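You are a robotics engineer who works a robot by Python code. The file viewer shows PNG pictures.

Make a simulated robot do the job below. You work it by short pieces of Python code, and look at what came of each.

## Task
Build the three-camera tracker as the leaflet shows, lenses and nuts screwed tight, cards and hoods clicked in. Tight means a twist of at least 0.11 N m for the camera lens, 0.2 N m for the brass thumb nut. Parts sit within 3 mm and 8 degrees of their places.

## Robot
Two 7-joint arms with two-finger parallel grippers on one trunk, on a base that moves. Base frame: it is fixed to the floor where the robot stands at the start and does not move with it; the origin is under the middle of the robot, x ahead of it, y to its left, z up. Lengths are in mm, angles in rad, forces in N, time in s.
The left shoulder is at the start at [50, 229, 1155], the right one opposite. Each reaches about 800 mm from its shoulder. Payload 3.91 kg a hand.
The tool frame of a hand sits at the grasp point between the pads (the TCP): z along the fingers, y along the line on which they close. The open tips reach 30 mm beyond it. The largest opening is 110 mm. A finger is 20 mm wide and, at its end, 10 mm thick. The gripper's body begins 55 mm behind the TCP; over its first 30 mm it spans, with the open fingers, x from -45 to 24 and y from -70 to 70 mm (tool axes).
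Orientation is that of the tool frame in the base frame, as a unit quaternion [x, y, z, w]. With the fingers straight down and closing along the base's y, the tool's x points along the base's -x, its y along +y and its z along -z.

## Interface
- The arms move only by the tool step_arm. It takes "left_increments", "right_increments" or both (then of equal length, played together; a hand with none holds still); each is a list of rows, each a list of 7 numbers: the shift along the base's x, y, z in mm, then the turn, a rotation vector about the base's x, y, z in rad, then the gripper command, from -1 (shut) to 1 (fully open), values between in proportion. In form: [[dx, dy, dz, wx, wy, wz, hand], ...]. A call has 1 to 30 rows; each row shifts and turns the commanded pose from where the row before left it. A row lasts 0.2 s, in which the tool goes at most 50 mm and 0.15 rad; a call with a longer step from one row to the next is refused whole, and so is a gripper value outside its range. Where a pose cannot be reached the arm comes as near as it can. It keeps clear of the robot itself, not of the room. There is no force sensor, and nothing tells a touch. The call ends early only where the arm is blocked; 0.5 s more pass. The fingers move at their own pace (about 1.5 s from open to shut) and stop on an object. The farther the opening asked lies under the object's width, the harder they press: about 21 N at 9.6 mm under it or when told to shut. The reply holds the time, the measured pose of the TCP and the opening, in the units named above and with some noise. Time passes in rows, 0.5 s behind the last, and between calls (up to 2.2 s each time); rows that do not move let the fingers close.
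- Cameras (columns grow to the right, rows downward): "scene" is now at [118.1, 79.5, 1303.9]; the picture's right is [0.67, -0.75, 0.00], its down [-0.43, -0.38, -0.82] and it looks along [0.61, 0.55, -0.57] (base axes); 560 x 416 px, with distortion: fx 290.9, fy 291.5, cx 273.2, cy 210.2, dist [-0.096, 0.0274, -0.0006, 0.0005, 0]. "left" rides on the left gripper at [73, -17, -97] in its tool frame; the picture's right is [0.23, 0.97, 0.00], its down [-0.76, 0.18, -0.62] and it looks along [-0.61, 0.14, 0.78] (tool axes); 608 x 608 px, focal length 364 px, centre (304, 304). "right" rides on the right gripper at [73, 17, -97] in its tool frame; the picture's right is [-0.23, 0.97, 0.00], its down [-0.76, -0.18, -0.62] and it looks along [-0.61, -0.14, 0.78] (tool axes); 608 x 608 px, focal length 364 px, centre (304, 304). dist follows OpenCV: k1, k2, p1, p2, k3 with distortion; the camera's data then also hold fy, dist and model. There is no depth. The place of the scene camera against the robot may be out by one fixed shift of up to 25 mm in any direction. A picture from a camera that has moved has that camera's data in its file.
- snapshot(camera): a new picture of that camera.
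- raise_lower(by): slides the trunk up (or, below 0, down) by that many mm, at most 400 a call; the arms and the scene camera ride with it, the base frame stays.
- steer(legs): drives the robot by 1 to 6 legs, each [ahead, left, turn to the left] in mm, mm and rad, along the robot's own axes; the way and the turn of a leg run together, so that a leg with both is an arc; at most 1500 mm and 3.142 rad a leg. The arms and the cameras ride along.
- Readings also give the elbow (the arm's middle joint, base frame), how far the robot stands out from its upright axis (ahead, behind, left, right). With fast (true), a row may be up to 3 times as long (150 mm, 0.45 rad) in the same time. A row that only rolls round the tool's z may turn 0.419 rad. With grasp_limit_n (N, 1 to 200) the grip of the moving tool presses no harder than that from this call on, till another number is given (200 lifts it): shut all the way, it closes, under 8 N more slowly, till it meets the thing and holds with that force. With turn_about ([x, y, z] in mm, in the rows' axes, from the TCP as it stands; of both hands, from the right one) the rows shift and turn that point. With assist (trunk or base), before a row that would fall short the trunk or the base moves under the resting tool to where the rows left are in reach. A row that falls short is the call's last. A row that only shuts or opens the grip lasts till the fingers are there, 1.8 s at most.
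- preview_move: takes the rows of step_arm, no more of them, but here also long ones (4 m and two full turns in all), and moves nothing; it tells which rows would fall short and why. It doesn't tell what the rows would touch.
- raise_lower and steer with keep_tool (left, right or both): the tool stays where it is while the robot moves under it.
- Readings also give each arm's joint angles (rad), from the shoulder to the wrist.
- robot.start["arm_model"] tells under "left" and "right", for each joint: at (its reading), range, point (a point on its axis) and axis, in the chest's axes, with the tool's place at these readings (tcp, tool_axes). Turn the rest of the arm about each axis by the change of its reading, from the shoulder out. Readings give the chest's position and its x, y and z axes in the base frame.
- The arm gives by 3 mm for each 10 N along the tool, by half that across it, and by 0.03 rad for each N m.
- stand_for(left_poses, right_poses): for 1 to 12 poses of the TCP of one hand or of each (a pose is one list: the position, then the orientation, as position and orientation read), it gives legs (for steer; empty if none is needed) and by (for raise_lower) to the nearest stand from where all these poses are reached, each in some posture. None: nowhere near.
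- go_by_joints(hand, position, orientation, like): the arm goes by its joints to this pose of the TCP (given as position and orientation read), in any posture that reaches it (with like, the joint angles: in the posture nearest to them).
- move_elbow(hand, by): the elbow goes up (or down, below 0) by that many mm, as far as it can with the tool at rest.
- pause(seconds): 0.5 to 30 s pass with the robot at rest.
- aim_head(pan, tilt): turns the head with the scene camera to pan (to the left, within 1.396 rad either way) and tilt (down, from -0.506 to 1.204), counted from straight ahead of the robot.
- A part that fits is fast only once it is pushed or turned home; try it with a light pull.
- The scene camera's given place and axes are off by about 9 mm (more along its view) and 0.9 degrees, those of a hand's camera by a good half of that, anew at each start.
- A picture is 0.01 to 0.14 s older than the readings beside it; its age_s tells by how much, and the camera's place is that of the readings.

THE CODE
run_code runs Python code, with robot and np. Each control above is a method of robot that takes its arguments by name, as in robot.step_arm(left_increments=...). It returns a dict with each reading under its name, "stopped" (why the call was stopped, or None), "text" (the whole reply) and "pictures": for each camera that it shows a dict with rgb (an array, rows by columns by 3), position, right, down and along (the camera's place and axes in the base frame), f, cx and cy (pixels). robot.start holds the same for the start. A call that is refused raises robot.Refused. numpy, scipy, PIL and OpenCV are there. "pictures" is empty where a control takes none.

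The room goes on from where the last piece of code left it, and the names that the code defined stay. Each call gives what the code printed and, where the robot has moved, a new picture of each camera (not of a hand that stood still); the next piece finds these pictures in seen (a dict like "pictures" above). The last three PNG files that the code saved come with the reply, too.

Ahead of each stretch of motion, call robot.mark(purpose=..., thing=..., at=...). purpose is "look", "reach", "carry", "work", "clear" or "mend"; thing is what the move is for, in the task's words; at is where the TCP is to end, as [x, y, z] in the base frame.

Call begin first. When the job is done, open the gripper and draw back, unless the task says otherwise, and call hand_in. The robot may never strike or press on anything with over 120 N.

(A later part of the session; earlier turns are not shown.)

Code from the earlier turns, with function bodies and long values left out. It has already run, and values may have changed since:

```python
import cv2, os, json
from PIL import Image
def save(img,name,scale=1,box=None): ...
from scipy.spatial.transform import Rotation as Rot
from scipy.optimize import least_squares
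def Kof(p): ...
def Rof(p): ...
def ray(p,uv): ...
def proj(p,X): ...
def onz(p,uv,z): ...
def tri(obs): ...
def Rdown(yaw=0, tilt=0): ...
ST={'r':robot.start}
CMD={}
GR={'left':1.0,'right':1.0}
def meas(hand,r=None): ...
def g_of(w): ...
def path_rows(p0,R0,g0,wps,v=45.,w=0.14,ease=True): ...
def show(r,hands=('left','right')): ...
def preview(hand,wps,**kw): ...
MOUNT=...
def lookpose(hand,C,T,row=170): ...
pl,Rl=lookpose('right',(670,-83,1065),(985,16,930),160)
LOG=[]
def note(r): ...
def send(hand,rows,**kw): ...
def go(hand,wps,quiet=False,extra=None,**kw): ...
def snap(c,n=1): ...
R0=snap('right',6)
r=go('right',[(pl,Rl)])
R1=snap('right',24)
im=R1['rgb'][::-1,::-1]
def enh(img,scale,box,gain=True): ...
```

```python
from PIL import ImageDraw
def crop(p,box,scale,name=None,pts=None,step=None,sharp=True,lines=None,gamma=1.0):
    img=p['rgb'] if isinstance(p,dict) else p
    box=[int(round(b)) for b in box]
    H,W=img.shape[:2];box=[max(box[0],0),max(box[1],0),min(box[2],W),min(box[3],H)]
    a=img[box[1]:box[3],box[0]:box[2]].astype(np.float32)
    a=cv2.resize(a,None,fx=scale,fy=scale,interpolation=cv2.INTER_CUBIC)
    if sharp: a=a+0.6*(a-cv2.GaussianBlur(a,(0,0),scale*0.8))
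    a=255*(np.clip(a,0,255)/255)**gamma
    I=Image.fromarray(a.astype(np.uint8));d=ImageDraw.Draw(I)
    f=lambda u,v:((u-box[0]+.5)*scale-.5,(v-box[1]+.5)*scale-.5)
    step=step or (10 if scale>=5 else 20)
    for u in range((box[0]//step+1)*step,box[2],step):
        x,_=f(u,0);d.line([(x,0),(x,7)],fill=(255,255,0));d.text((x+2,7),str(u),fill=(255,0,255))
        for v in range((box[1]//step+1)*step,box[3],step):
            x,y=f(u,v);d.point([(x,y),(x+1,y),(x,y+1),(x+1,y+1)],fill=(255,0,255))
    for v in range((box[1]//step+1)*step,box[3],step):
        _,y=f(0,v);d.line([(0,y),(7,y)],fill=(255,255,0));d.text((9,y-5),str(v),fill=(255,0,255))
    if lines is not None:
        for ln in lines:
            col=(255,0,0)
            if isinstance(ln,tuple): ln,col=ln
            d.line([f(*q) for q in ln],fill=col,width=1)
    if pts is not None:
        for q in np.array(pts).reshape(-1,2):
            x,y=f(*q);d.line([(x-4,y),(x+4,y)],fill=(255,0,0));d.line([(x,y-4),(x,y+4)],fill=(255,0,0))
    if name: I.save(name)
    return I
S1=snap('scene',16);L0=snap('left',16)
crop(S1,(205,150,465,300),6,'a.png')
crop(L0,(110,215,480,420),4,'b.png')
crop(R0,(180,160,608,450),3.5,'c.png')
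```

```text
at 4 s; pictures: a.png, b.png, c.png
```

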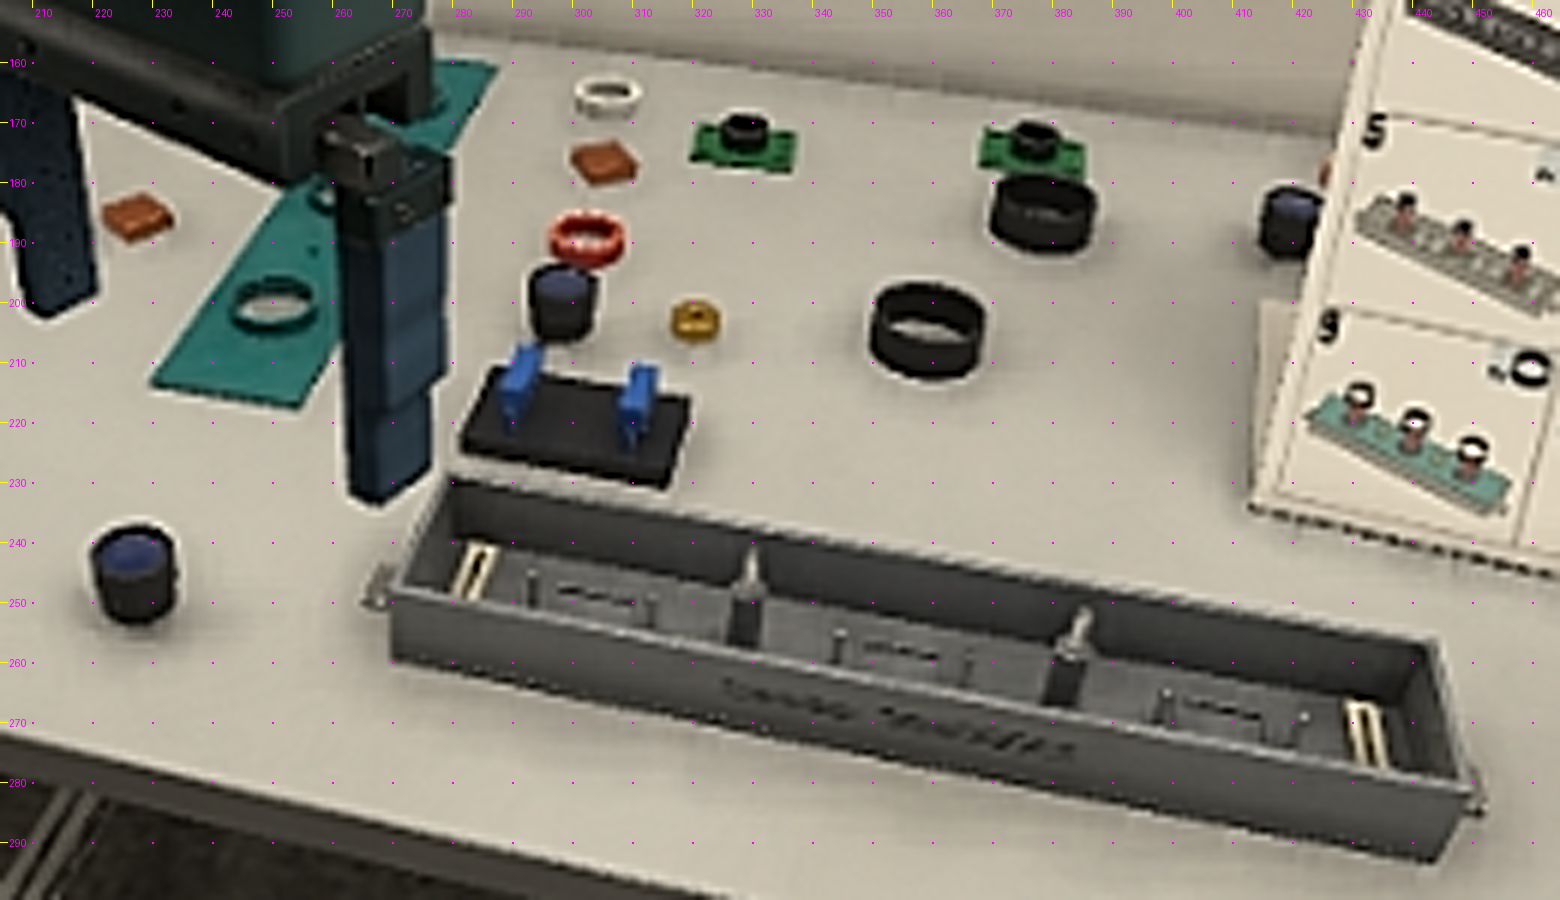

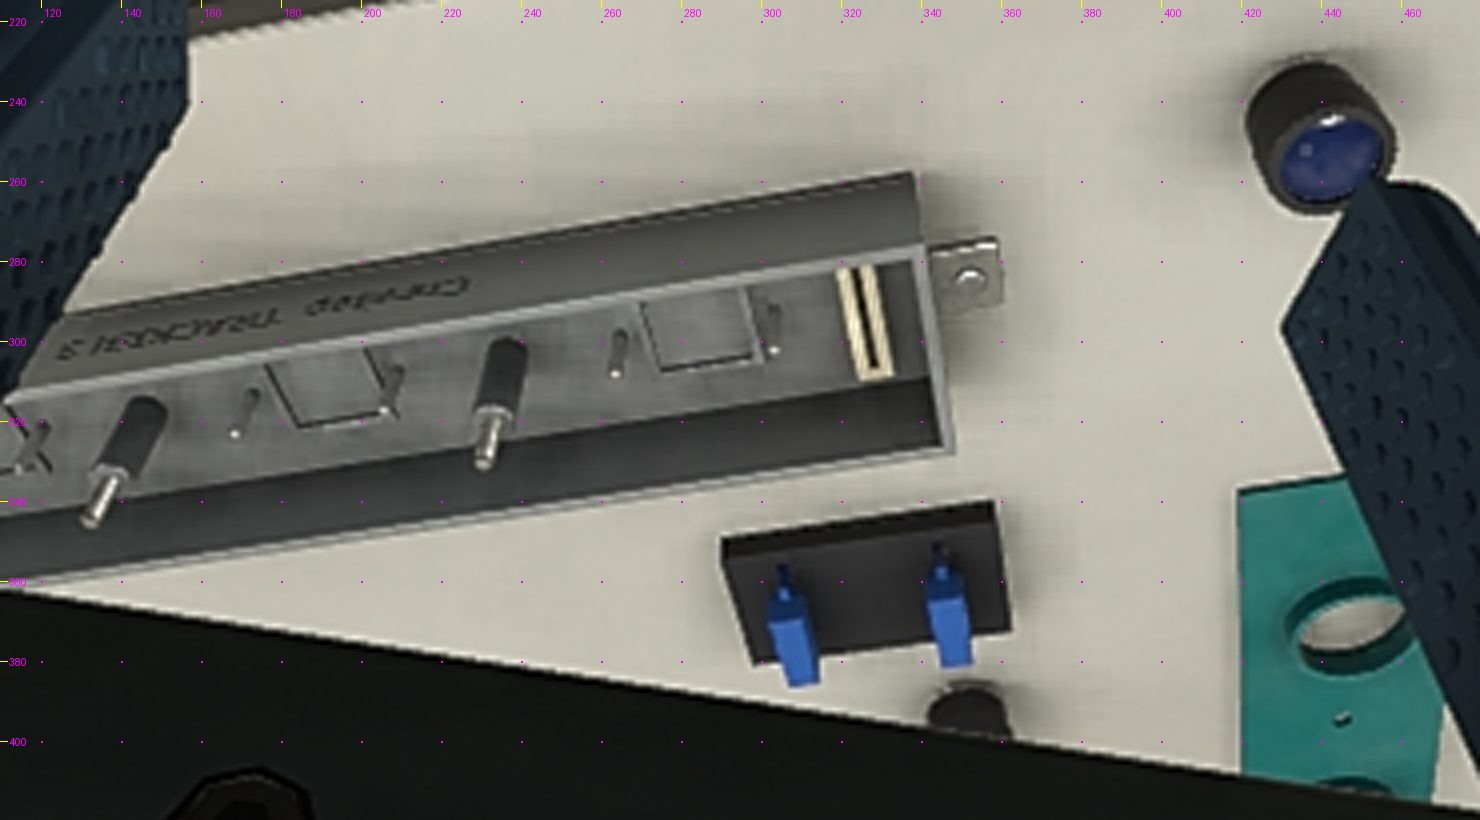

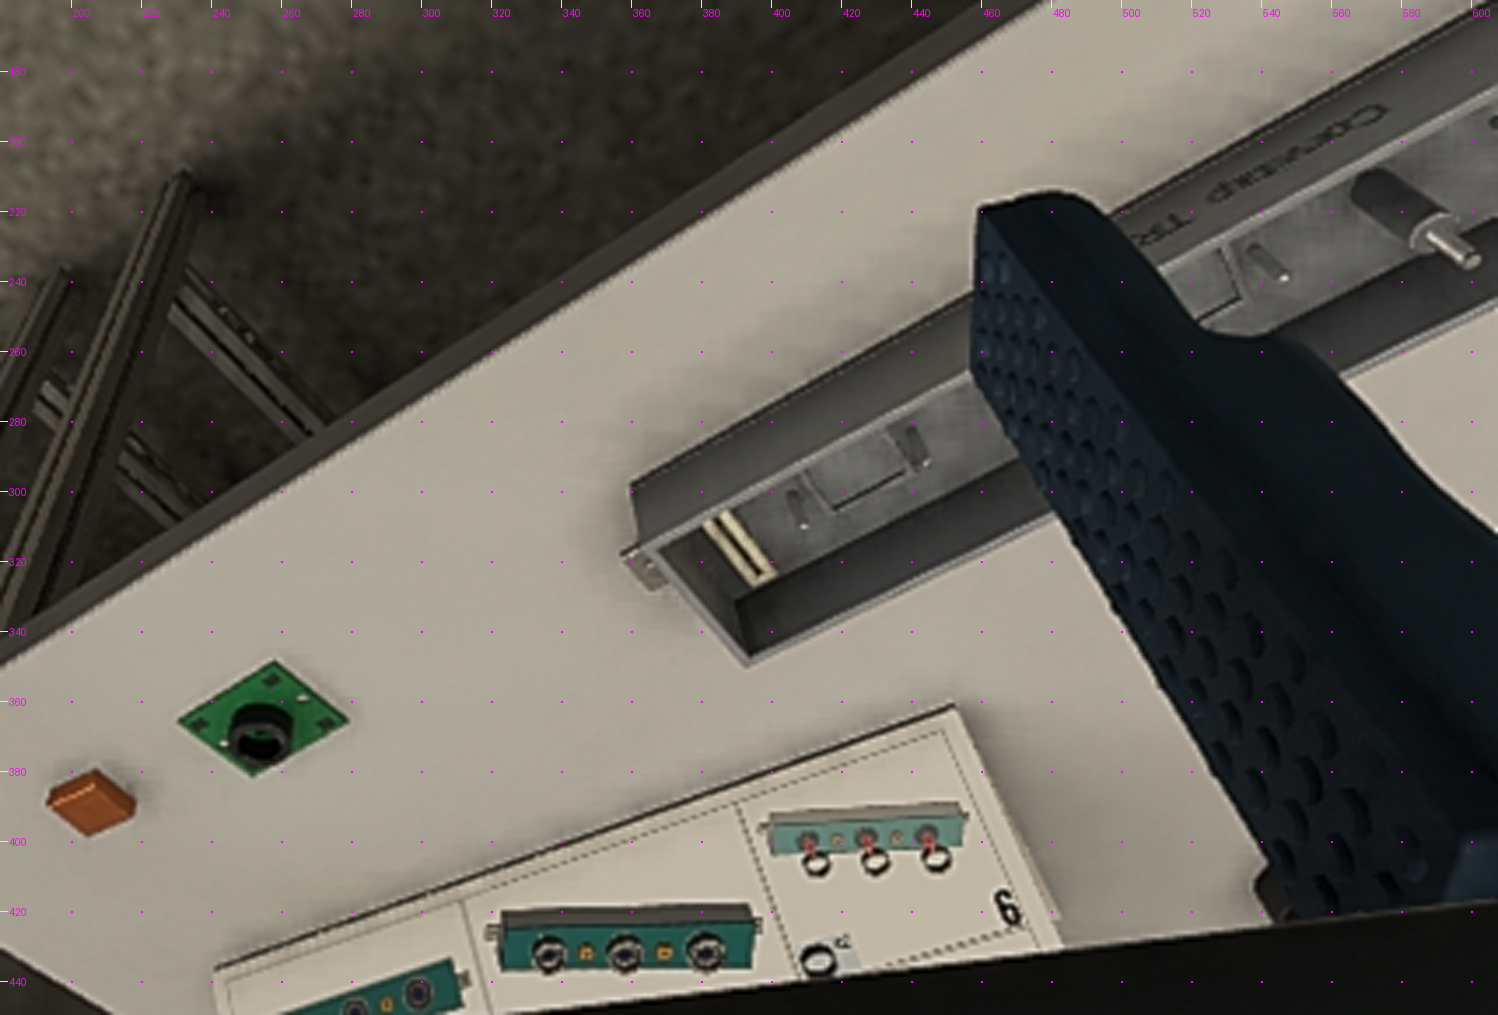

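```python
CAL={c:np.zeros(6) for c in ('scene','left','right')}   # shift (mm, camera axes), turn (rad, camera axes)
def cam(p,cal=None):
    cal=CAL[p['cam']] if cal is None else cal
    Rc=Rof(p);q=dict(p)
    q['position']=np.array(p['position'])+Rc@cal[:3]
    Rn=Rc@Rot.from_rotvec(cal[3:]).as_matrix();q['right'],q['down'],q['along']=Rn.T
    return q
obs=[(S1,'FLt',269.7,247.8),(S1,'FLb',269.8,259.5),(S1,'BLt',279,228.5),(S1,'BRt',444,256.3),(S1,'FRt',450,281.7),(S1,'FRb',443.7,293.3),
(S1,'sL',330,241.5),(S1,'sR',385.5,251.5),(S1,'cov',254.5,217.5),(S1,'lens',226.8,242),(S1,'leaf',412.7,234),(S1,'chole',257,191.5),
(S1,'p1',293.3,244.7),(S1,'p2',313.3,248.5),(S1,'p3',344.5,254.7),(S1,'p4',366,258.5),(S1,'p5',399,265),(S1,'p6',422,269),
(L0,'FLb',338,257.3),(L0,'FLt',340.5,275.3),(L0,'BLt',348,328),(L0,'sL',230.3,330),(L0,'sR',131.8,344.5),(L0,'cov',418.8,337),(L0,'chole',445.3,394.3),(L0,'lens',442.3,254),
(L0,'p1',303,302),(L0,'p2',263.3,308),(L0,'p3',205.8,317.3),(L0,'p4',168.3,323),(L0,'p5',114,331.5),
(R0,'FRb',359.5,298),(R0,'FRt',361.7,315.5),(R0,'BRt',393,350),(R0,'sL',600,234),(R0,'leaf',452.3,360.7),(R0,'p6',409,309.3),(R0,'p5',444,292),(R0,'p3',546.7,238.7)]
def hpts(x):
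    cx,cy,yaw,zt,Lh,W,H,ss,sh,pit,po,ph=x[:12]
    n=np.array([np.cos(yaw),np.sin(yaw),0]);t=np.array([-n[1],n[0],0]);c=np.array([cx,cy,zt]);Z=np.array([0,0,1.])
    f=lambda a,b,h:c+a*n+b*t+h*Z
    D=dict(FLt=f(-W/2,Lh/2,H),FLb=f(-W/2,Lh/2,0),BLt=f(W/2,Lh/2,H),BRt=f(W/2,-Lh/2,H),FRt=f(-W/2,-Lh/2,H),FRb=f(-W/2,-Lh/2,0),sL=f(0,ss,sh),sR=f(0,-ss,sh))
    for i in range(6): D['p%d'%(i+1)]=f(0,(1-i//2)*pit+(po if i%2==0 else -po),ph)
    D['cov']=np.array([x[12],x[13],zt+3]);D['chole']=np.array([x[14],x[15],zt+3]);D['leaf']=np.array([x[16],x[17],zt]);D['lens']=x[18:21]
    return D
def res(x):
    D=hpts(x);cal=dict(scene=x[21:27],left=x[27:33],right=x[33:39]);r=[]
    for p,nm,u,v in obs: r+=list((proj(cam(p,cal[p['cam']]),D[nm])[0]-(u,v))/0.5)
    r+=list(cal['scene'][:3]/12)+list(cal['scene'][3:]/0.01)
    for c in('left','right'): r+=list(cal[c][:3]/3)+list(cal[c][3:]/0.005)
    return r
x0=np.r_[600,260,.44,790,400,70,35,55,50,110,22,15,600,600,700,650,850,200,460,560,820,np.zeros(18)]
s=least_squares(res,x0);x=s.x
print(np.round(x[:21],2));print(np.round(x[21:].reshape(3,6),4).tolist());print(np.sqrt(np.mean(s.fun[:-18]**2))*.5)
print('sd',np.sqrt(np.diag(np.linalg.inv(s.jac.T@s.jac)))[:12])
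for i,c in enumerate(('scene','left','right')): CAL[c]=x[21+6*i:27+6*i]
print(np.round(s.fun[:-18].reshape(-1,2)*.5,1).tolist())
```

```text
[611.69 275.7    0.42 805.24 405.11  81.29  38.06  63.58  56.31 127.    25.36  24.16 589.37 592.59 700.59 690.19 818.96 204.07 444.91 548.27 832.77]
[[-9.2173, -7.9983, -9.9618, 0.0017, -0.0038, 0.0168], [-0.4998, 4.0449, -0.0122, -0.0054, 0.0018, -0.0008], [-1.0994, -3.9666, 1.0547, 0.0018, -0.0025, -0.0053]]
0.2451699016059716
sd [5.88 2.78 0.   7.25 6.83 1.57 1.11 1.12 1.41 2.13 0.48 1.  ]
[[-0.3, -0.1], [-0.1, -0.4], [-0.2, -0.8], [-0.2, 0.0], [-0.2, 0.1], [0.2, 0.2], [0.2, 0.2], [-0.1, -0.0], [0.0, 0.0], [-0.1, 0.0], [0.2, 0.3], [-0.0, 0.2], [0.2, 0.4], [0.2, 0.4], [0.2, -0.0], [0.1, 0.1], [0.2, -0.4], [-0.2, -0.3], [-0.3, 0.1], [-0.3, -0.1], [0.6, -0.2], [-0.0, 0.1], [0.0, 0.2], [0.0, 0.0], [0.0, 0.1], [-0.0, 0.0], [0.2, 0.1], [0.1, 0.3], [-0.2, -0.1], [0.0, -0.1], [0.0, -0.3], [-0.3, -0.1], [0.8, -0.1], [-0.5, 0.0], [0.0, -0.2], [0.2, 0.1], [-0.1, 0.6], [0.1, -0.3], [-0.2, 0.1]]
at 4 s; pictures: none, as the robot has not moved
```

```python
HX=x.copy();ZT=x[3]
TY=0.43
def T2(p): # table axes: n ahead, t left, from the base-frame origin
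    return np.array([p[0]*np.cos(TY)+p[1]*np.sin(TY),-p[0]*np.sin(TY)+p[1]*np.cos(TY),*p[2:]])
def B2(q): return np.array([q[0]*np.cos(TY)-q[1]*np.sin(TY),q[0]*np.sin(TY)+q[1]*np.cos(TY),*q[2:]])
Sc,Lc,Rc_=cam(S1),cam(L0),cam(R0)
for n,(u,v,hh) in dict(edgeL=(106,246,0),edge1=(205,270,0),edge2=(330,298,0),backL=(280,155.5,0),backM=(420,171.5,0),
  leafL=(412.7,234,0),leafLback=(414.5,200,0),lensA=(226.8,242,28),cover0=(229.5,213.5,3),cover1=(254.5,217.5,3),cover2=(287.5,161,3),
  padA=(227.5,185,8),padB=(305,176,8),white=(306,165,7),redA=(302.5,188.5,7),lensB=(298.5,197.5,28),nutA=(320.3,202,10),pcbA=(328.7,170.5,14),pcbB=(377,172,14),hoodA=(378.3,182,20),hoodB=(359,202,20),lensC=(420.5,184,28),redB=(430,178,7),cardA=(291.5,211,30),cardB=(311,214,30)).items():
    X=onz(Sc,(u,v),ZT+hh);print(n,X,T2(X))
for n,(u,v,hh) in dict(e1=(478,162,0),e2=(180,350,0),leafR=(241,436,0),pcbC=(254.5,365,2),padC=(205.5,390,8),cR=(139,406,0)).items(): X=onz(Rc_,(u,v),ZT+hh);print('R',n,X,T2(X))
print('house',T2(HX[:2]))
R1c=cam(R1)
print(tri([(Sc,(440,123.5)),(R1c,(608,608))]))
crop(S1,(400,110,560,330),5,'a.png')
```

```text
edgeL [233.42 814.3  805.24] [551.63 642.87 805.24]
edge1 [361.45 536.87 805.24] [552.35 337.31 805.24]
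edge2 [486.76 264.37 805.24] [552.66  37.39 805.24]
backL [980.31 825.49 805.24] [1235.19  341.68  805.24]
backM [1218.63  317.67  805.24] [1240.12 -219.26  805.24]
leafL [819.77 204.86 805.24] [ 830.55 -155.53  805.24]
leafLback [998.88 262.9  805.24] [1017.55 -177.44  805.24]
lensA [444.93 547.7  833.24] [632.74 312.36 833.24]
cover0 [554.87 665.31 808.24] [781.7  373.43 808.24]
cover1 [589.42 592.72 808.24] [782.85 293.06 808.24]
cover2 [953.42 762.69 808.24] [1184.57  295.81  808.24]
padA [660.93 795.18 813.24] [932.25 447.27 813.24]
padB [887.12 626.56 813.24] [1067.55  199.71  813.24]
white [964.86 678.64 812.24] [1159.93  214.64  812.24]
redA [810.6  580.89 812.24] [978.96 190.1  812.24]
lensB [729.32 536.85 833.24] [886.72 183.95 833.24]
nutA [775.5  485.2  815.24] [907.17 117.74 815.24]
pcbA [969.89 578.12 819.24] [1122.59  121.17  819.24]
pcbB [1076.51  434.34  819.24] [1159.58  -53.96  819.24]
hoodA [997.34 394.12 825.24] [1070.85  -57.52  825.24]
hoodB [839.46 385.58 825.24] [923.78   0.53 825.24]
lensC [1064.8   272.37  833.24] [1081.41 -196.31  833.24]
redB [1175.35  268.16  812.24] [1180.14 -246.22  812.24]
cardA [655.76 506.17 835.24] [807.07 186.72 835.24]
cardB [679.83 454.5  835.24] [807.41 129.72 835.24]
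R e1 [502.19 224.87 805.24] [550.22  -4.96 805.24]
R e2 [ 698.48 -216.38  805.24] [ 544.69 -487.86  805.24]
R leafR [ 951.31 -202.61  805.24] [ 780.24 -580.74  805.24]
R pcbC [ 755.88 -110.92  807.24] [ 640.82 -415.93  807.24]
R padC [ 791.48 -210.04  813.24] [ 631.87 -520.86  813.24]
R cR [ 816.88 -353.1   805.24] [ 595.32 -661.49  805.24]
house [670.94  -4.39]
(array([ 782.68,  164.99, 1171.14]), [array([ 32. , -18.2]), array([107.8, -73.7])])
at 4 s; pictures: a.png
```

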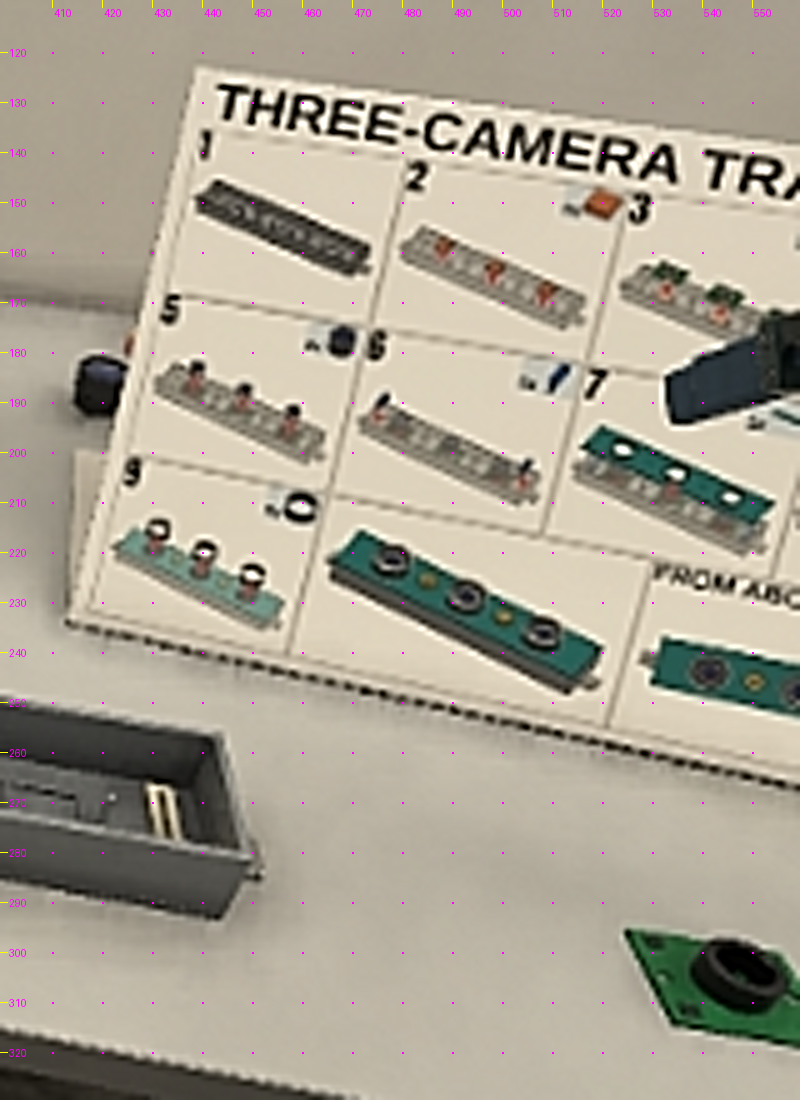

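```python
AM=robot.start['arm_model']
ARM={}
for hd in('left','right'):
    m=AM[hd];ax=np.array(m['axis']);ax/=np.linalg.norm(ax,axis=1)[:,None]
    U,_,Vt=np.linalg.svd(np.array(m['tool_axes']).T)
    ARM[hd]=dict(q0=np.array(m['at']),pt=np.array(m['point']),ax=ax,tcp=np.array(m['tcp']),R=U@Vt,lim=np.array(m['range']))
def rodr(a,th):
    K=np.array([[0,-a[2],a[1]],[a[2],0,-a[0]],[-a[1],a[0],0]]);return np.eye(3)+np.sin(th)*K+(1-np.cos(th))*K@K
def fk(hd,q,full=False):
    A=ARM[hd];Rm=np.eye(3);t=np.zeros(3);pts=[];axs=[]
    for i in range(7):
        pts.append(Rm@A['pt'][i]+t);axs.append(Rm@A['ax'][i])
        Ri=rodr(A['ax'][i],q[i]-A['q0'][i]);t=t+Rm@(A['pt'][i]-Ri@A['pt'][i]);Rm=Rm@Ri
    p=Rm@A['tcp']+t;Rt=Rm@A['R']
    return (p,Rt,np.array(pts),np.array(axs)) if full else (p,Rt)
def ik(hd,p,Rt,q,it=60,mg=0.03):
    q=np.array(q,float);lim=ARM[hd]['lim']
    for k in range(it):
        pc,Rc,pts,axs=fk(hd,q,True)
        e=np.r_[(p-pc)/300,Rot.from_matrix(Rt@Rc.T).as_rotvec()]
        if np.linalg.norm(e)<2e-4: break
        J=np.vstack([(np.cross(axs,pc-pts)/300).T,axs.T])
        for _ in range(3):
            dq=J.T@np.linalg.solve(J@J.T+1e-3*np.eye(6),e)
            bad=((q<=lim[:,0]+mg)&(dq<0))|((q>=lim[:,1]-mg)&(dq>0))
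            if not bad.any(): break
            J[:,bad]=0
        q=np.clip(q+dq*min(1,0.4/np.abs(dq).max()),lim[:,0]+mg,lim[:,1]-mg)
    return q,np.linalg.norm(e)
r=ST['r']
for hd in('left','right'):
    p,Rt=fk(hd,r[hd+'_joint angles']);print(p+r['chest position'],r[hd+'_position'])
    pt=ARM[hd]['pt'];print(np.linalg.norm(pt[3]-pt[1]),np.linalg.norm(pt[5]-pt[3]))
    for q4 in (0.035,0.1,0.3,0.6,1.0,2.0,2.5):
        q=ARM[hd]['q0'].copy();q[3]=q4;_,_,pts,_=fk(hd,q,True);print(q4,round(np.linalg.norm(pts[5]-pts[1])),end='; ')
    print()
print(fk('left',[0,0,0,0.04,0,0,0],True))
print(fk('left',[1.57,0,0,0.04,0,0,0],True))
```

```text
[ 346.24  366.63 1081.12] [344.8, 366.4, 1082.1]
310.6720618272586 300.59702260667854
0.035 611; 0.1 611; 0.3 609; 0.6 595; 1.0 554; 2.0 363; 2.5 230; 
[ 786.15  -46.65 1062.62] [785.9, -48.0, 1062.3]
310.67906269975776 300.58433092894245
0.035 611; 0.1 611; 0.3 609; 0.6 595; 1.0 554; 2.0 363; 2.5 230; 
(array([  69.73,  229.1 , -800.36]), array([[-1.  ,  0.  ,  0.04],
       [ 0.  ,  1.  ,  0.  ],
       [-0.04,  0.  , -1.  ]]), array([[  50.  ,  164.6 ,    0.  ],
       [  50.  ,  229.  ,    0.  ],
       [  49.95,  229.03,  -92.96],
       [  70.03,  228.98, -310.03],
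       [  53.94,  229.03, -406.72],
       [  62.09,  229.05, -610.52],
       [  64.37,  229.1 , -665.47]]), array([[ 0.  , -1.  ,  0.  ],
       [ 1.  ,  0.  , -0.  ],
       [ 0.  , -0.  ,  1.  ],
       [-0.  , -1.  , -0.  ],
       [-0.04, -0.  ,  1.  ],
       [-0.  , -1.  , -0.  ],
       [-0.04, -0.  ,  1.  ]]))
(array([850.38, 229.1 ,  19.09]), array([[ 0.04, -0.  ,  1.  ],
       [ 0.  ,  1.  ,  0.  ],
       [-1.  ,  0.  ,  0.04]]), array([[ 50.  , 164.6 ,   0.  ],
       [ 50.  , 229.  ,   0.  ],
       [142.96, 229.03,  -0.12],
       [360.04, 228.98,  19.78],
       [456.72, 229.03,   3.61],
       [660.53, 229.05,  11.61],
       [715.48, 229.1 ,  13.84]]), array([[ 0.  , -1.  ,  0.  ],
       [ 0.  ,  0.  ,  1.  ],
       [-1.  , -0.  ,  0.  ],
       [ 0.  , -1.  , -0.  ],
       [-1.  , -0.  , -0.04],
       [ 0.  , -1.  , -0.  ],
       [-1.  , -0.  , -0.04]]))
at 4 s; pictures: none, as the robot has not moved
```

```python
robot.mark(purpose='look',thing='room between the base and the table',at=CMD['right'][0].tolist())
r=robot.aim_head(pan=0.1,tilt=1.2);ST['r']=r
S2=snap('scene',6);print({k:v for k,v in S2.items() if k!='rgb'})
crop(S2,(0,0,560,416),2.5,'a.png',gamma=0.7,step=40)
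```

```text
{'position': array([  98.4,    6.8, 1246.5]), 'right': array([ 0.1, -1. ,  0. ]), 'down': array([-0.93, -0.09, -0.36]), 'along': array([ 0.36,  0.04, -0.93]), 'f': 290.9, 'cx': 273.2, 'cy': 210.2, 'fy': 291.5, 'dist': array([-0.1 ,  0.03, -0.  ,  0.  ,  0.  ]), 'model': 'radial', 'age_s': 0.031, 'cam': 'scene', 'base': [2.1, -0.8, -0.0], 't': 5.9, 'head': [0.098, 1.201], 'chest': [0.3, -0.0, 1155.4], 'id': 7}
at 6 s; pictures: scene, a.png
```

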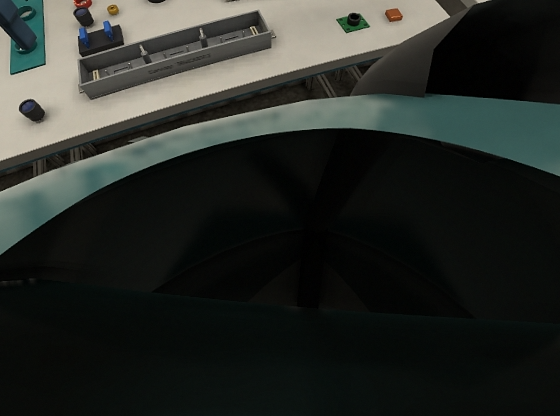

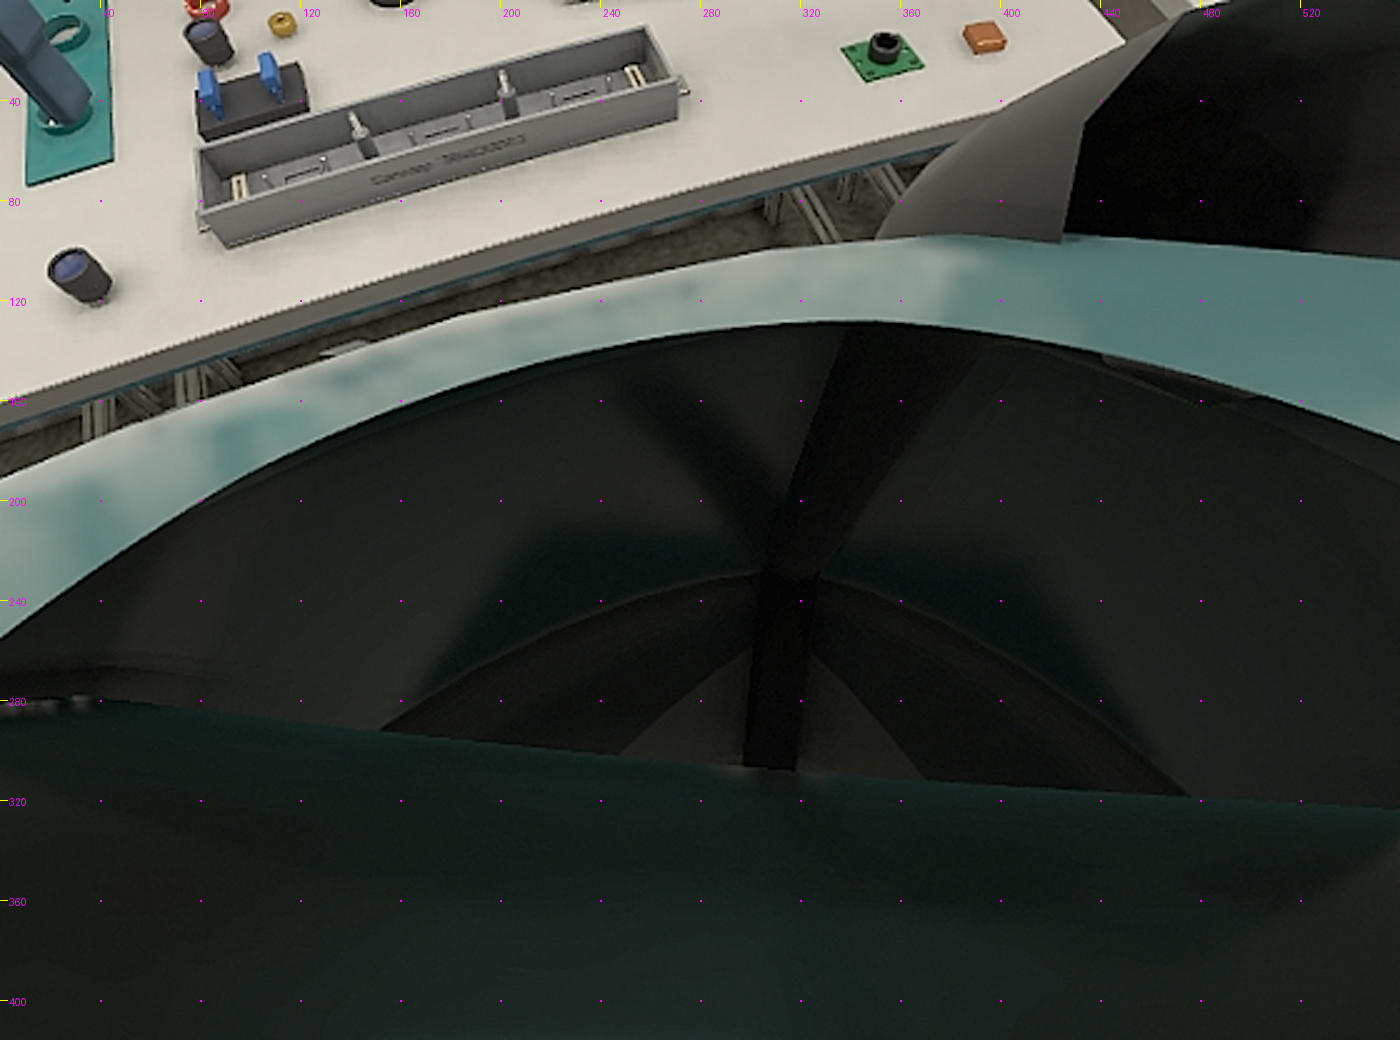

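```python
def stand(hand,poses):
    r=robot.stand_for(**{hand+'_poses':[[float(v) for v in list(p)+list(Rm.as_quat())] for p,Rm in poses]})
    return r['legs'],r['by']
import time
t0=time.time()
for t in (-500,-400,-300,-150,0,150,300,450):
    for n in (1100,1150,1180):
        z=840 if t>-120 else 1200
        lg,by=stand('left',[(B2([n,t,z]),Rdown(TY))])
        if lg: print(t,n,z,lg,by,T2(lg[0][:2]))
        else: print(t,n,z,lg)
print(time.time()-t0)
```

```text
-500 1100 1200 [[450.0, -225.0, 0.0], [0.0, 0.0, -1.047]] 100.0 [ 315.24 -392.11]
-500 1150 1200 None
-500 1180 1200 None
-400 1100 1200 [[450.0, -150.0, 0.0], [0.0, 0.0, -1.047]] 0.0 [ 346.5  -323.94]
-400 1150 1200 None
-400 1180 1200 None
-300 1100 1200 [[375.0, -75.0, 0.0], [0.0, 0.0, -1.047]] 100.0 [ 309.6 -224.5]
-300 1150 1200 None
-300 1180 1200 None
-150 1100 1200 [[375.0, 0.0, 0.0], [0.0, 0.0, -1.047]] 0.0 [ 340.86 -156.33]
-150 1150 1200 None
-150 1180 1200 None
0 1100 840 [[300.0, 150.0, 0.0], [0.0, 0.0, -1.047]] -100.0 [335.22  11.28]
0 1150 840 None
0 1180 840 None
150 1100 840 [[300.0, 150.0, 0.0], [0.0, 0.0, -0.524]] -100.0 [335.22  11.28]
150 1150 840 None
150 1180 840 None
300 1100 840 [[225.0, 300.0, 0.0], [0.0, 0.0, -0.524]] -100.0 [329.58 178.89]
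300 1150 840 None
300 1180 840 [[1200.0, 1200.0, 0.0], [0.0, 0.0, 1.571]] -100.0 [1591.    590.51]
450 1100 840 [[150.0, 450.0, 0.0], [0.0, 0.0, -0.524]] -100.0 [323.94 346.5 ]
450 1150 840 [[1200.0, 1200.0, 0.0], [0.0, 0.0, 1.047]] -100.0 [1591.    590.51]
450 1180 840 [[1200.0, 1200.0, 0.0], [0.0, 0.0, 1.047]] -100.0 [1591.    590.51]
8.019008159637451
at 6 s; pictures: scene
```

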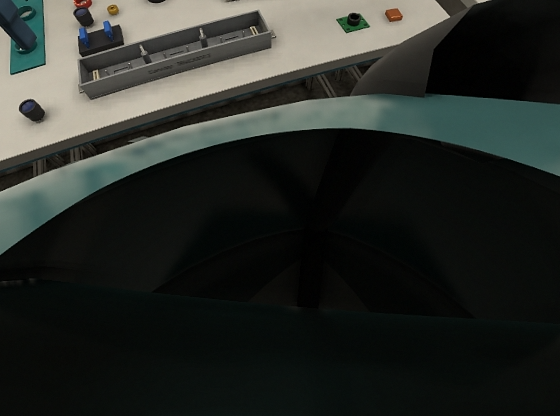

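```python
def leg_to(n,t,hrel):
    x0,y0,h0=ST['r']['robot x, y, heading'];A=np.array(ST['r']['chest axes']);h0=np.arctan2(A[0][1],A[0][0]);x0,y0=ST['r']['chest position'][:2]
    g=B2([n,t]);th=TY+hrel-h0;d=g-np.array([x0,y0])
    d=np.array([[np.cos(h0),np.sin(h0)],[-np.sin(h0),np.cos(h0)]])@d
    V=np.eye(2) if abs(th)<1e-6 else np.array([[np.sin(th),-(1-np.cos(th))],[1-np.cos(th),np.sin(th)]])/th
    return [float(v) for v in (*np.linalg.solve(V,d),th)]
def resync(r):
    ST['r']=r
    for hd in('left','right'): CMD[hd]=meas(hd,r)
lg=leg_to(335,0,-0.524);print(lg)
robot.mark(purpose='reach',thing='orange pads',at=CMD['right'][0].tolist())
r=robot.steer(legs=[lg],keep_tool='right');print(r['text']);resync(r)
r=robot.aim_head(pan=0.6,tilt=0.75);ST['r']=r
print(T2(r['chest position']))
S3=snap('scene',8);L1=snap('left',8);R2=snap('right',8)
crop(S3,(0,0,560,416),2.5,'a.png',step=40)
```

```text
[297.41586716645605, 153.84643918014712, -0.09400000000000003]
clock: 6.3
left_position: [344.7, 366.5, 1082.3]
left_orientation: [0.0, 1.0, 0.0, 0.001]
left_gripper_width: 110.1
left_joint angles: [-0.18, 1.899, 0.398, 2.07, 1.951, -1.592, 0.599]
left_elbow: [86.8, 520.4, 1254.3]
right_position: [784.0, -46.6, 1062.3]
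right_orientation: [-0.239, 0.87, 0.016, 0.43]
right_gripper_width: 109.8
right_joint angles: [1.639, -0.187, -2.065, 0.099, 2.119, -0.7, -0.279]
right_elbow: [348.2, -152.6, 1169.0]
trunk travel left (down, up): [-375.0, 128.0]
robot x, y, heading: [2.1, -0.8, -0.0]
stands out: [841.0, 295.0, 591.0, 295.0]
chest position: [0.3, -0.0, 1155.4]
chest axes: [[1.0, 0.0, 0.0], [0.0, 1.0, 0.0], [0.0, 0.0, 1.0]]
head pan, tilt: [0.098, 1.201]
cut short: leg 1
[   0.27   -0.13 1155.4 ]
at 8 s; pictures: scene, a.png
```

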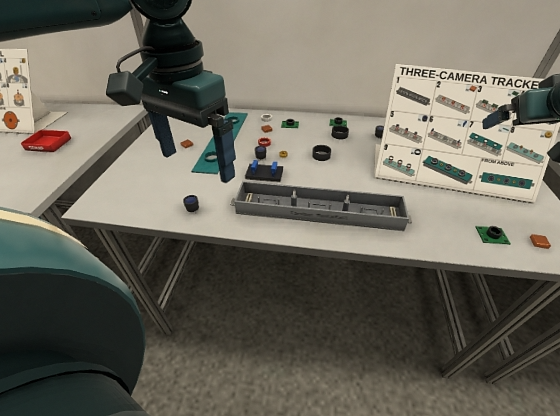

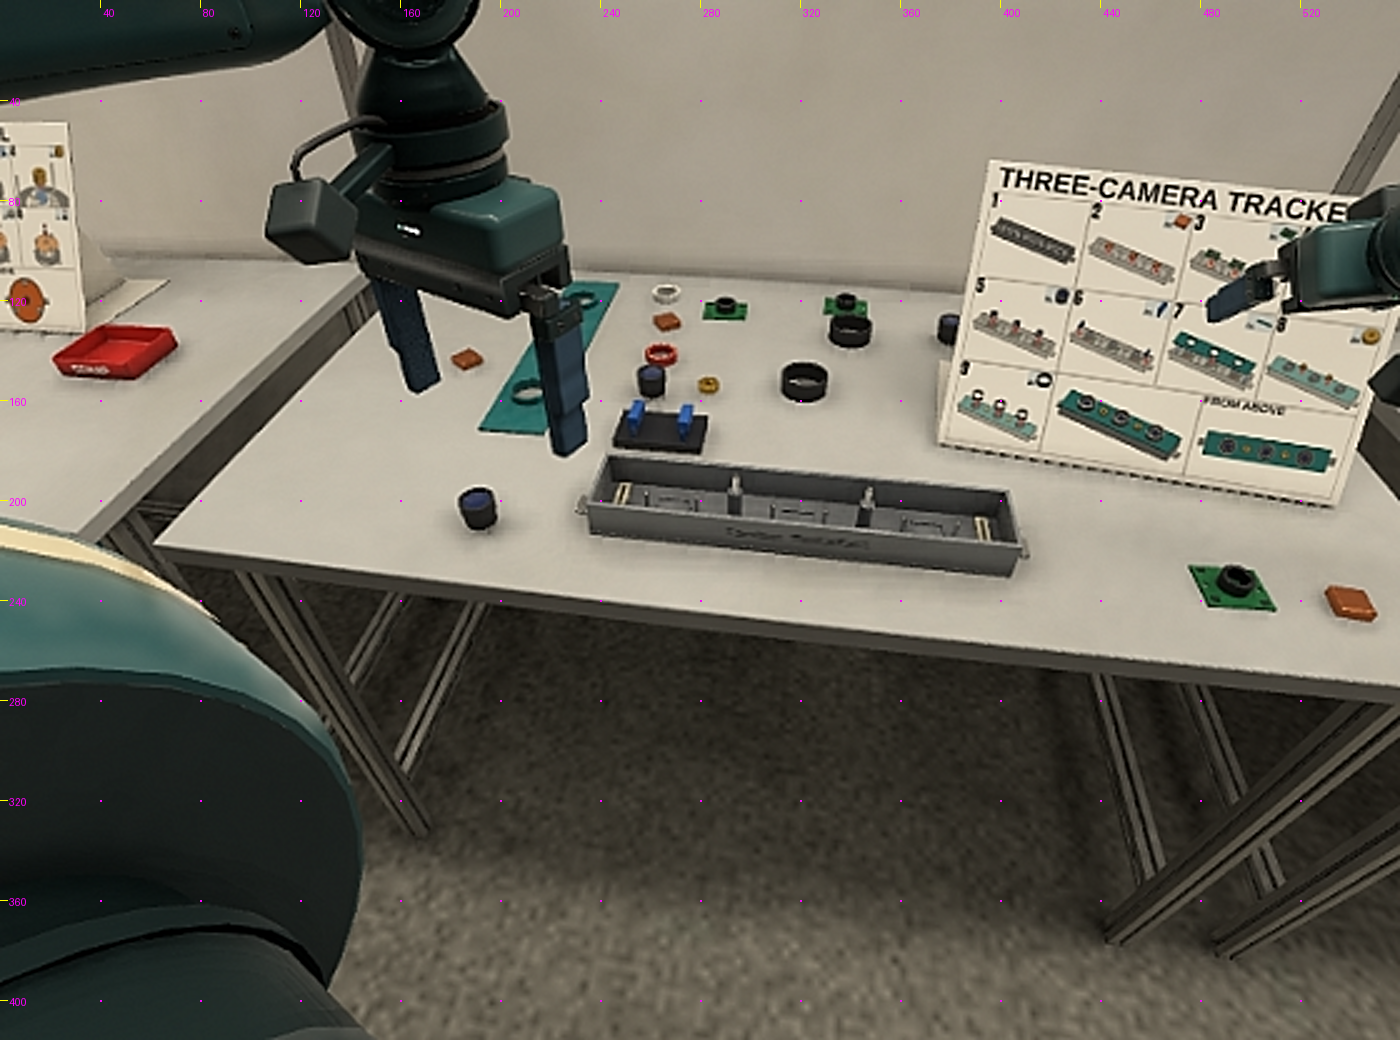

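```python
def toolpts(p,X): 
    pp,Rm=p['tcp'];return pp+Rm.apply(np.array(X,float))
def fingerlines(p,w=None):
    w=(p['w'] if w is None else w)/2;out=[]
    for s in(-1,1):
        out.append(proj(cam(p),toolpts(p,[[10,s*w,-30],[10,s*w,30],[-10,s*w,30],[-10,s*w,-30]])))
        out.append(proj(cam(p),toolpts(p,[[10,s*w,30],[10,s*(w+10),30],[10,s*(w+10),10]])))
    return out
def hcat(ims,name):
    H=max(i.size[1] for i in ims);I=Image.new('RGB',(sum(i.size[0] for i in ims),H));x=0
    for i in ims: I.paste(i,(x,0));x+=i.size[0]
    I.save(name)
hcat([crop(R2,(70,255,200,420),6,gamma=0.5,lines=fingerlines(R2)),crop(R2,(440,195,570,360),6,gamma=0.5,lines=fingerlines(R2))],'a.png')
hcat([crop(L1,(45,170,175,335),6,gamma=0.5,lines=fingerlines(L1)),crop(L1,(415,240,545,405),6,gamma=0.5,lines=fingerlines(L1))],'b.png')
for p in (L0,L1,R0,R1,R2):
    pp,Rm=p['tcp'];print(Rm.inv().apply(p['position']-pp),np.round((Rm.inv()*Rot.from_matrix(Rof(p))).as_matrix().T,4).tolist())
```

```text
[ 71.31 -16.1  -96.74] [[0.2282, 0.9736, -0.0015], [-0.7635, 0.178, -0.6208], [-0.6041, 0.1428, 0.784]]
[ 71.31 -16.1  -96.74] [[0.2282, 0.9736, -0.0012], [-0.7634, 0.1781, -0.6209], [-0.6043, 0.1426, 0.7839]]
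[ 71.49  16.8  -97.06] [[-0.2289, 0.9734, -0.0], [-0.7612, -0.179, -0.6233], [-0.6068, -0.1427, 0.782]]
[ 72.75  18.88 -95.63] [[-0.2294, 0.9733, 0.0], [-0.7613, -0.1794, -0.6231], [-0.6065, -0.143, 0.7821]]
[ 71.81  16.89 -95.69] [[-0.2289, 0.9734, -0.0001], [-0.7607, -0.1789, -0.6239], [-0.6074, -0.1427, 0.7815]]
at 8 s; pictures: a.png, b.png
```

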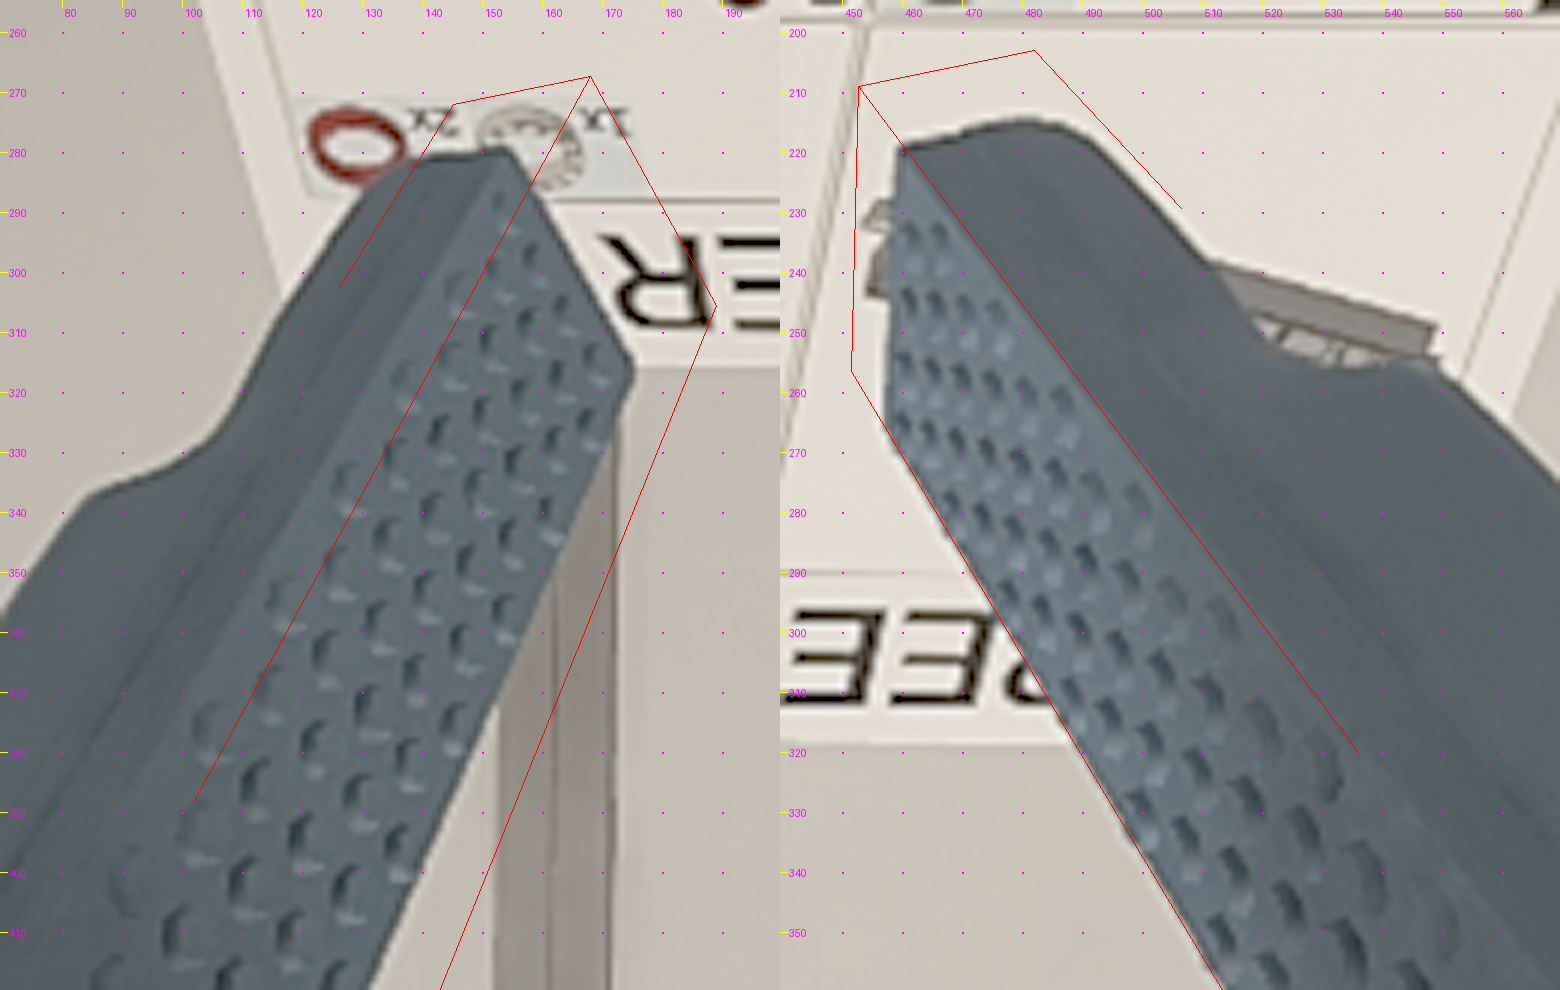

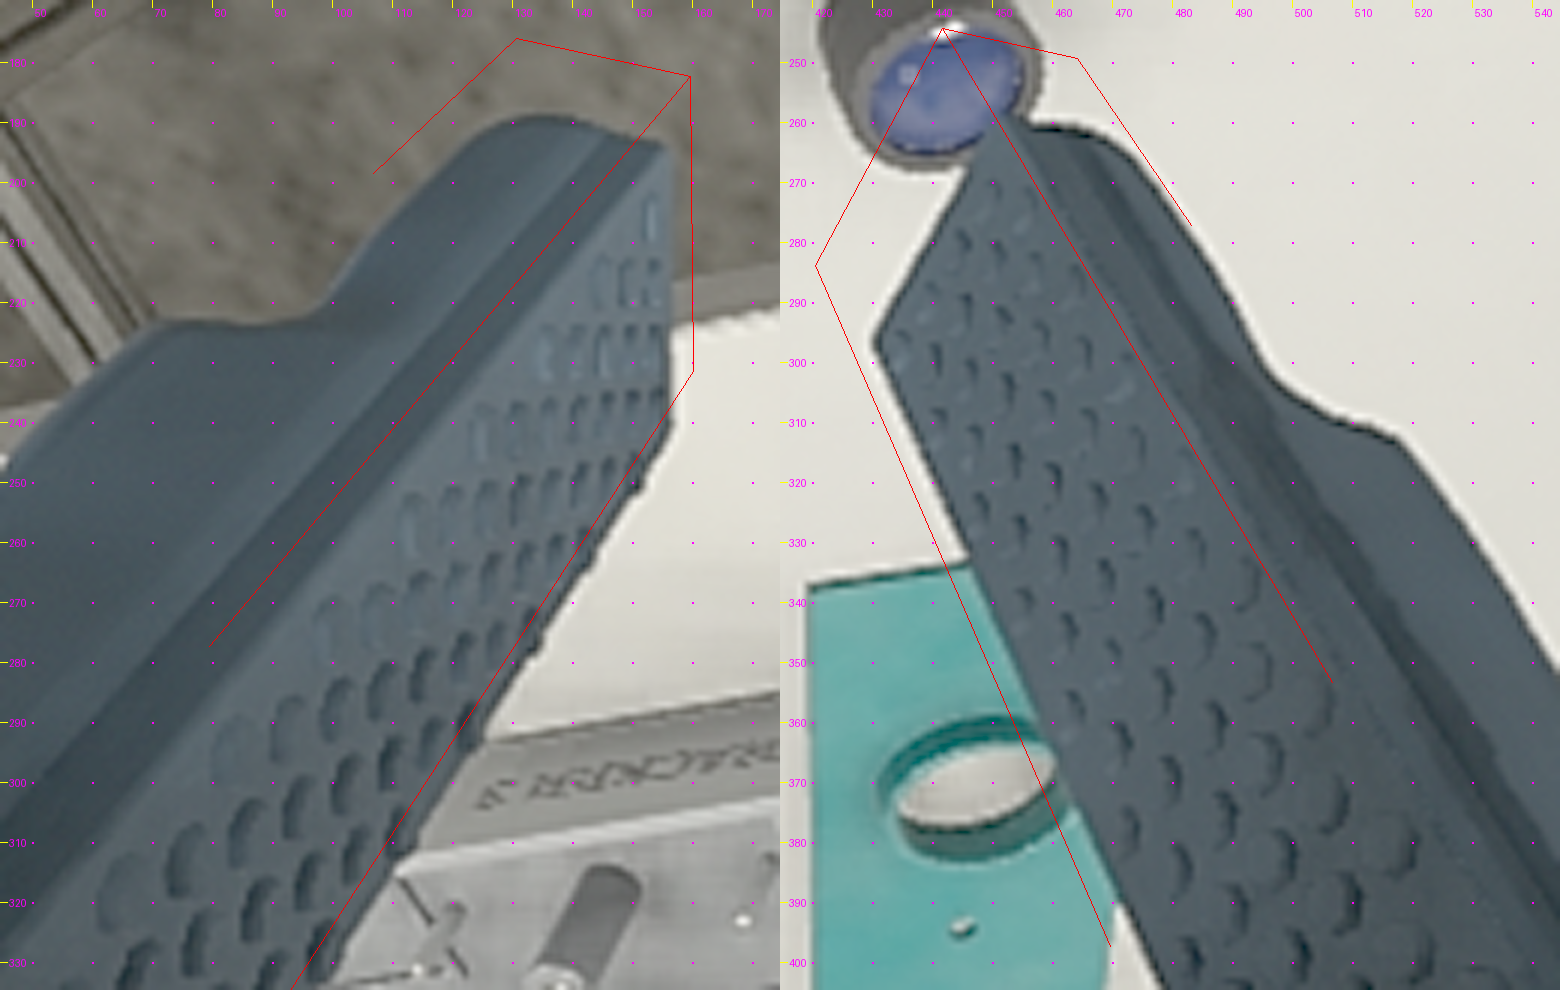

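```python
for hd in MOUNT:
    U,_,Vt=np.linalg.svd(MOUNT[hd][1]);MOUNT[hd]=(MOUNT[hd][0],U@Vt)
def hand_of(p):
    t,M=MOUNT[p['cam']];Rt=Rof(p)@M.T
    return np.array(p['position'])-Rt@t,Rot.from_matrix(Rt)
def toolcam(hd,cal=None):
    t,M=MOUNT[hd];return cam(dict(position=t,right=M[:,0],down=M[:,1],along=M[:,2],f=364.,cx=303.5,cy=303.5,cam=hd),cal)
# pixel centres: index i covers i..i+1, so the centre 304 is index 303.5
def fix(p):
    if p['cam']!='scene': p['cx']=p['cy']=303.5
    return p
for p in LOG: fix(p)
FP=[('right',110,-1,1,154.5,279),('right',110,-1,-1,175,316.3),('right',110,1,1,459.3,218.7),('right',110,1,-1,457,266),
    ('left',110,-1,1,155.7,193.3),('left',110,-1,-1,156.3,240.5),('left',110,1,1,452,258),('left',110,1,-1,430,296.5)]
FE=[('right',110,-1,-1,150,376.5),('right',110,-1,-1,131,419),('right',110,1,-1,484.5,312.5),('right',110,1,-1,513,359),
    ('left',110,-1,-1,125,293),('left',110,-1,-1,99,333),('left',110,1,-1,446,333),('left',110,1,-1,478,404)]
def linedist(a,b,q):
    d=(b-a)/np.linalg.norm(b-a);return d[0]*(q[1]-a[1])-d[1]*(q[0]-a[0])
def fres(cal,zt,hw,dw):
    r=[]
    for hd,w,sy,sx,u,v in FP: r+=list((proj(toolcam(hd,cal[hd]),[sx*hw,sy*(w/2+dw),zt])[0]-(u,v))/0.7)
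    for hd,w,sy,sx,u,v in FE:
        a,b=proj(toolcam(hd,cal[hd]),[[sx*hw,sy*(w/2+dw),20],[sx*hw,sy*(w/2+dw),-20]]);r.append(linedist(a,b,(u,v))/0.7)
    return r
def res(x):
    cal=dict(left=x[:6],right=x[6:12]);r=fres(cal,*x[12:15])
    for c in cal: r+=list(cal[c][:3]/3)+list(cal[c][3:]/0.005)
    return r+[(x[13]-10)/1.,x[14]/0.5]
s=least_squares(res,np.r_[np.zeros(12),30,10,0]);print(np.round(s.x,4).tolist());print(np.round(s.fun,1));print(np.sqrt(np.diag(np.linalg.inv(s.jac.T@s.jac))))
for hd,c in(('left',s.x[:6]),('right',s.x[6:12])): print(toolcam(hd,c)['position'])
```

```text
[-1.8196, 5.863, -0.3361, -0.0064, 0.0032, -0.003, 0.5191, -2.0361, 3.374, 0.0007, -0.0003, -0.0083, 19.1835, 9.4714, 0.1803]
[-1.1 -0.1  1.1  0.3 -0.7 -0.  -0.  -0.   0.6  0.3  0.7  1.4 -0.2  0.2 -0.  -0.6 -0.3  0.6  0.6 -0.1 -1.1 -0.4  0.5 -0.  -0.6  2.  -0.1 -1.3  0.6 -0.6  0.2
 -0.7  1.1  0.1 -0.1 -1.7 -0.5  0.4]
[0.55 1.46 1.73 0.   0.   0.   0.57 1.48 1.72 0.   0.   0.   2.37 0.12 0.48]
[  68.32  -17.77 -100.91]
[ 72.39  17.39 -93.09]
at 8 s; pictures: none, as the robot has not moved
```

```python
def fl(p,pose,w,zt):
    out=[]
    for s in(-1,1):
        X=[[10,s*w/2,zt],[-10,s*w/2,zt],[-10,s*(w/2+10),zt],[10,s*(w/2+10),zt],[10,s*w/2,zt]]
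        out.append(proj(cam(p),pose[0]+pose[1].apply(X)))
    return out
hl=hand_of(L1);hr=hand_of(R2);print(hl[0],hr[0])
hcat([crop(S1,(190,140,300,250),7,gamma=0.6,lines=fl(S1,hl,110,30)+[(l,(0,255,0)) for l in fl(S1,hl,110,19)]),
      crop(S3,(465,85,560,150),7,gamma=0.6,lines=fl(S3,hr,110,30)+[(l,(0,255,0)) for l in fl(S3,hr,110,19)])],'a.png')
```

```text
[ 346.28  367.42 1081.96] [ 785.64  -45.99 1062.73]
at 8 s; pictures: a.png
```

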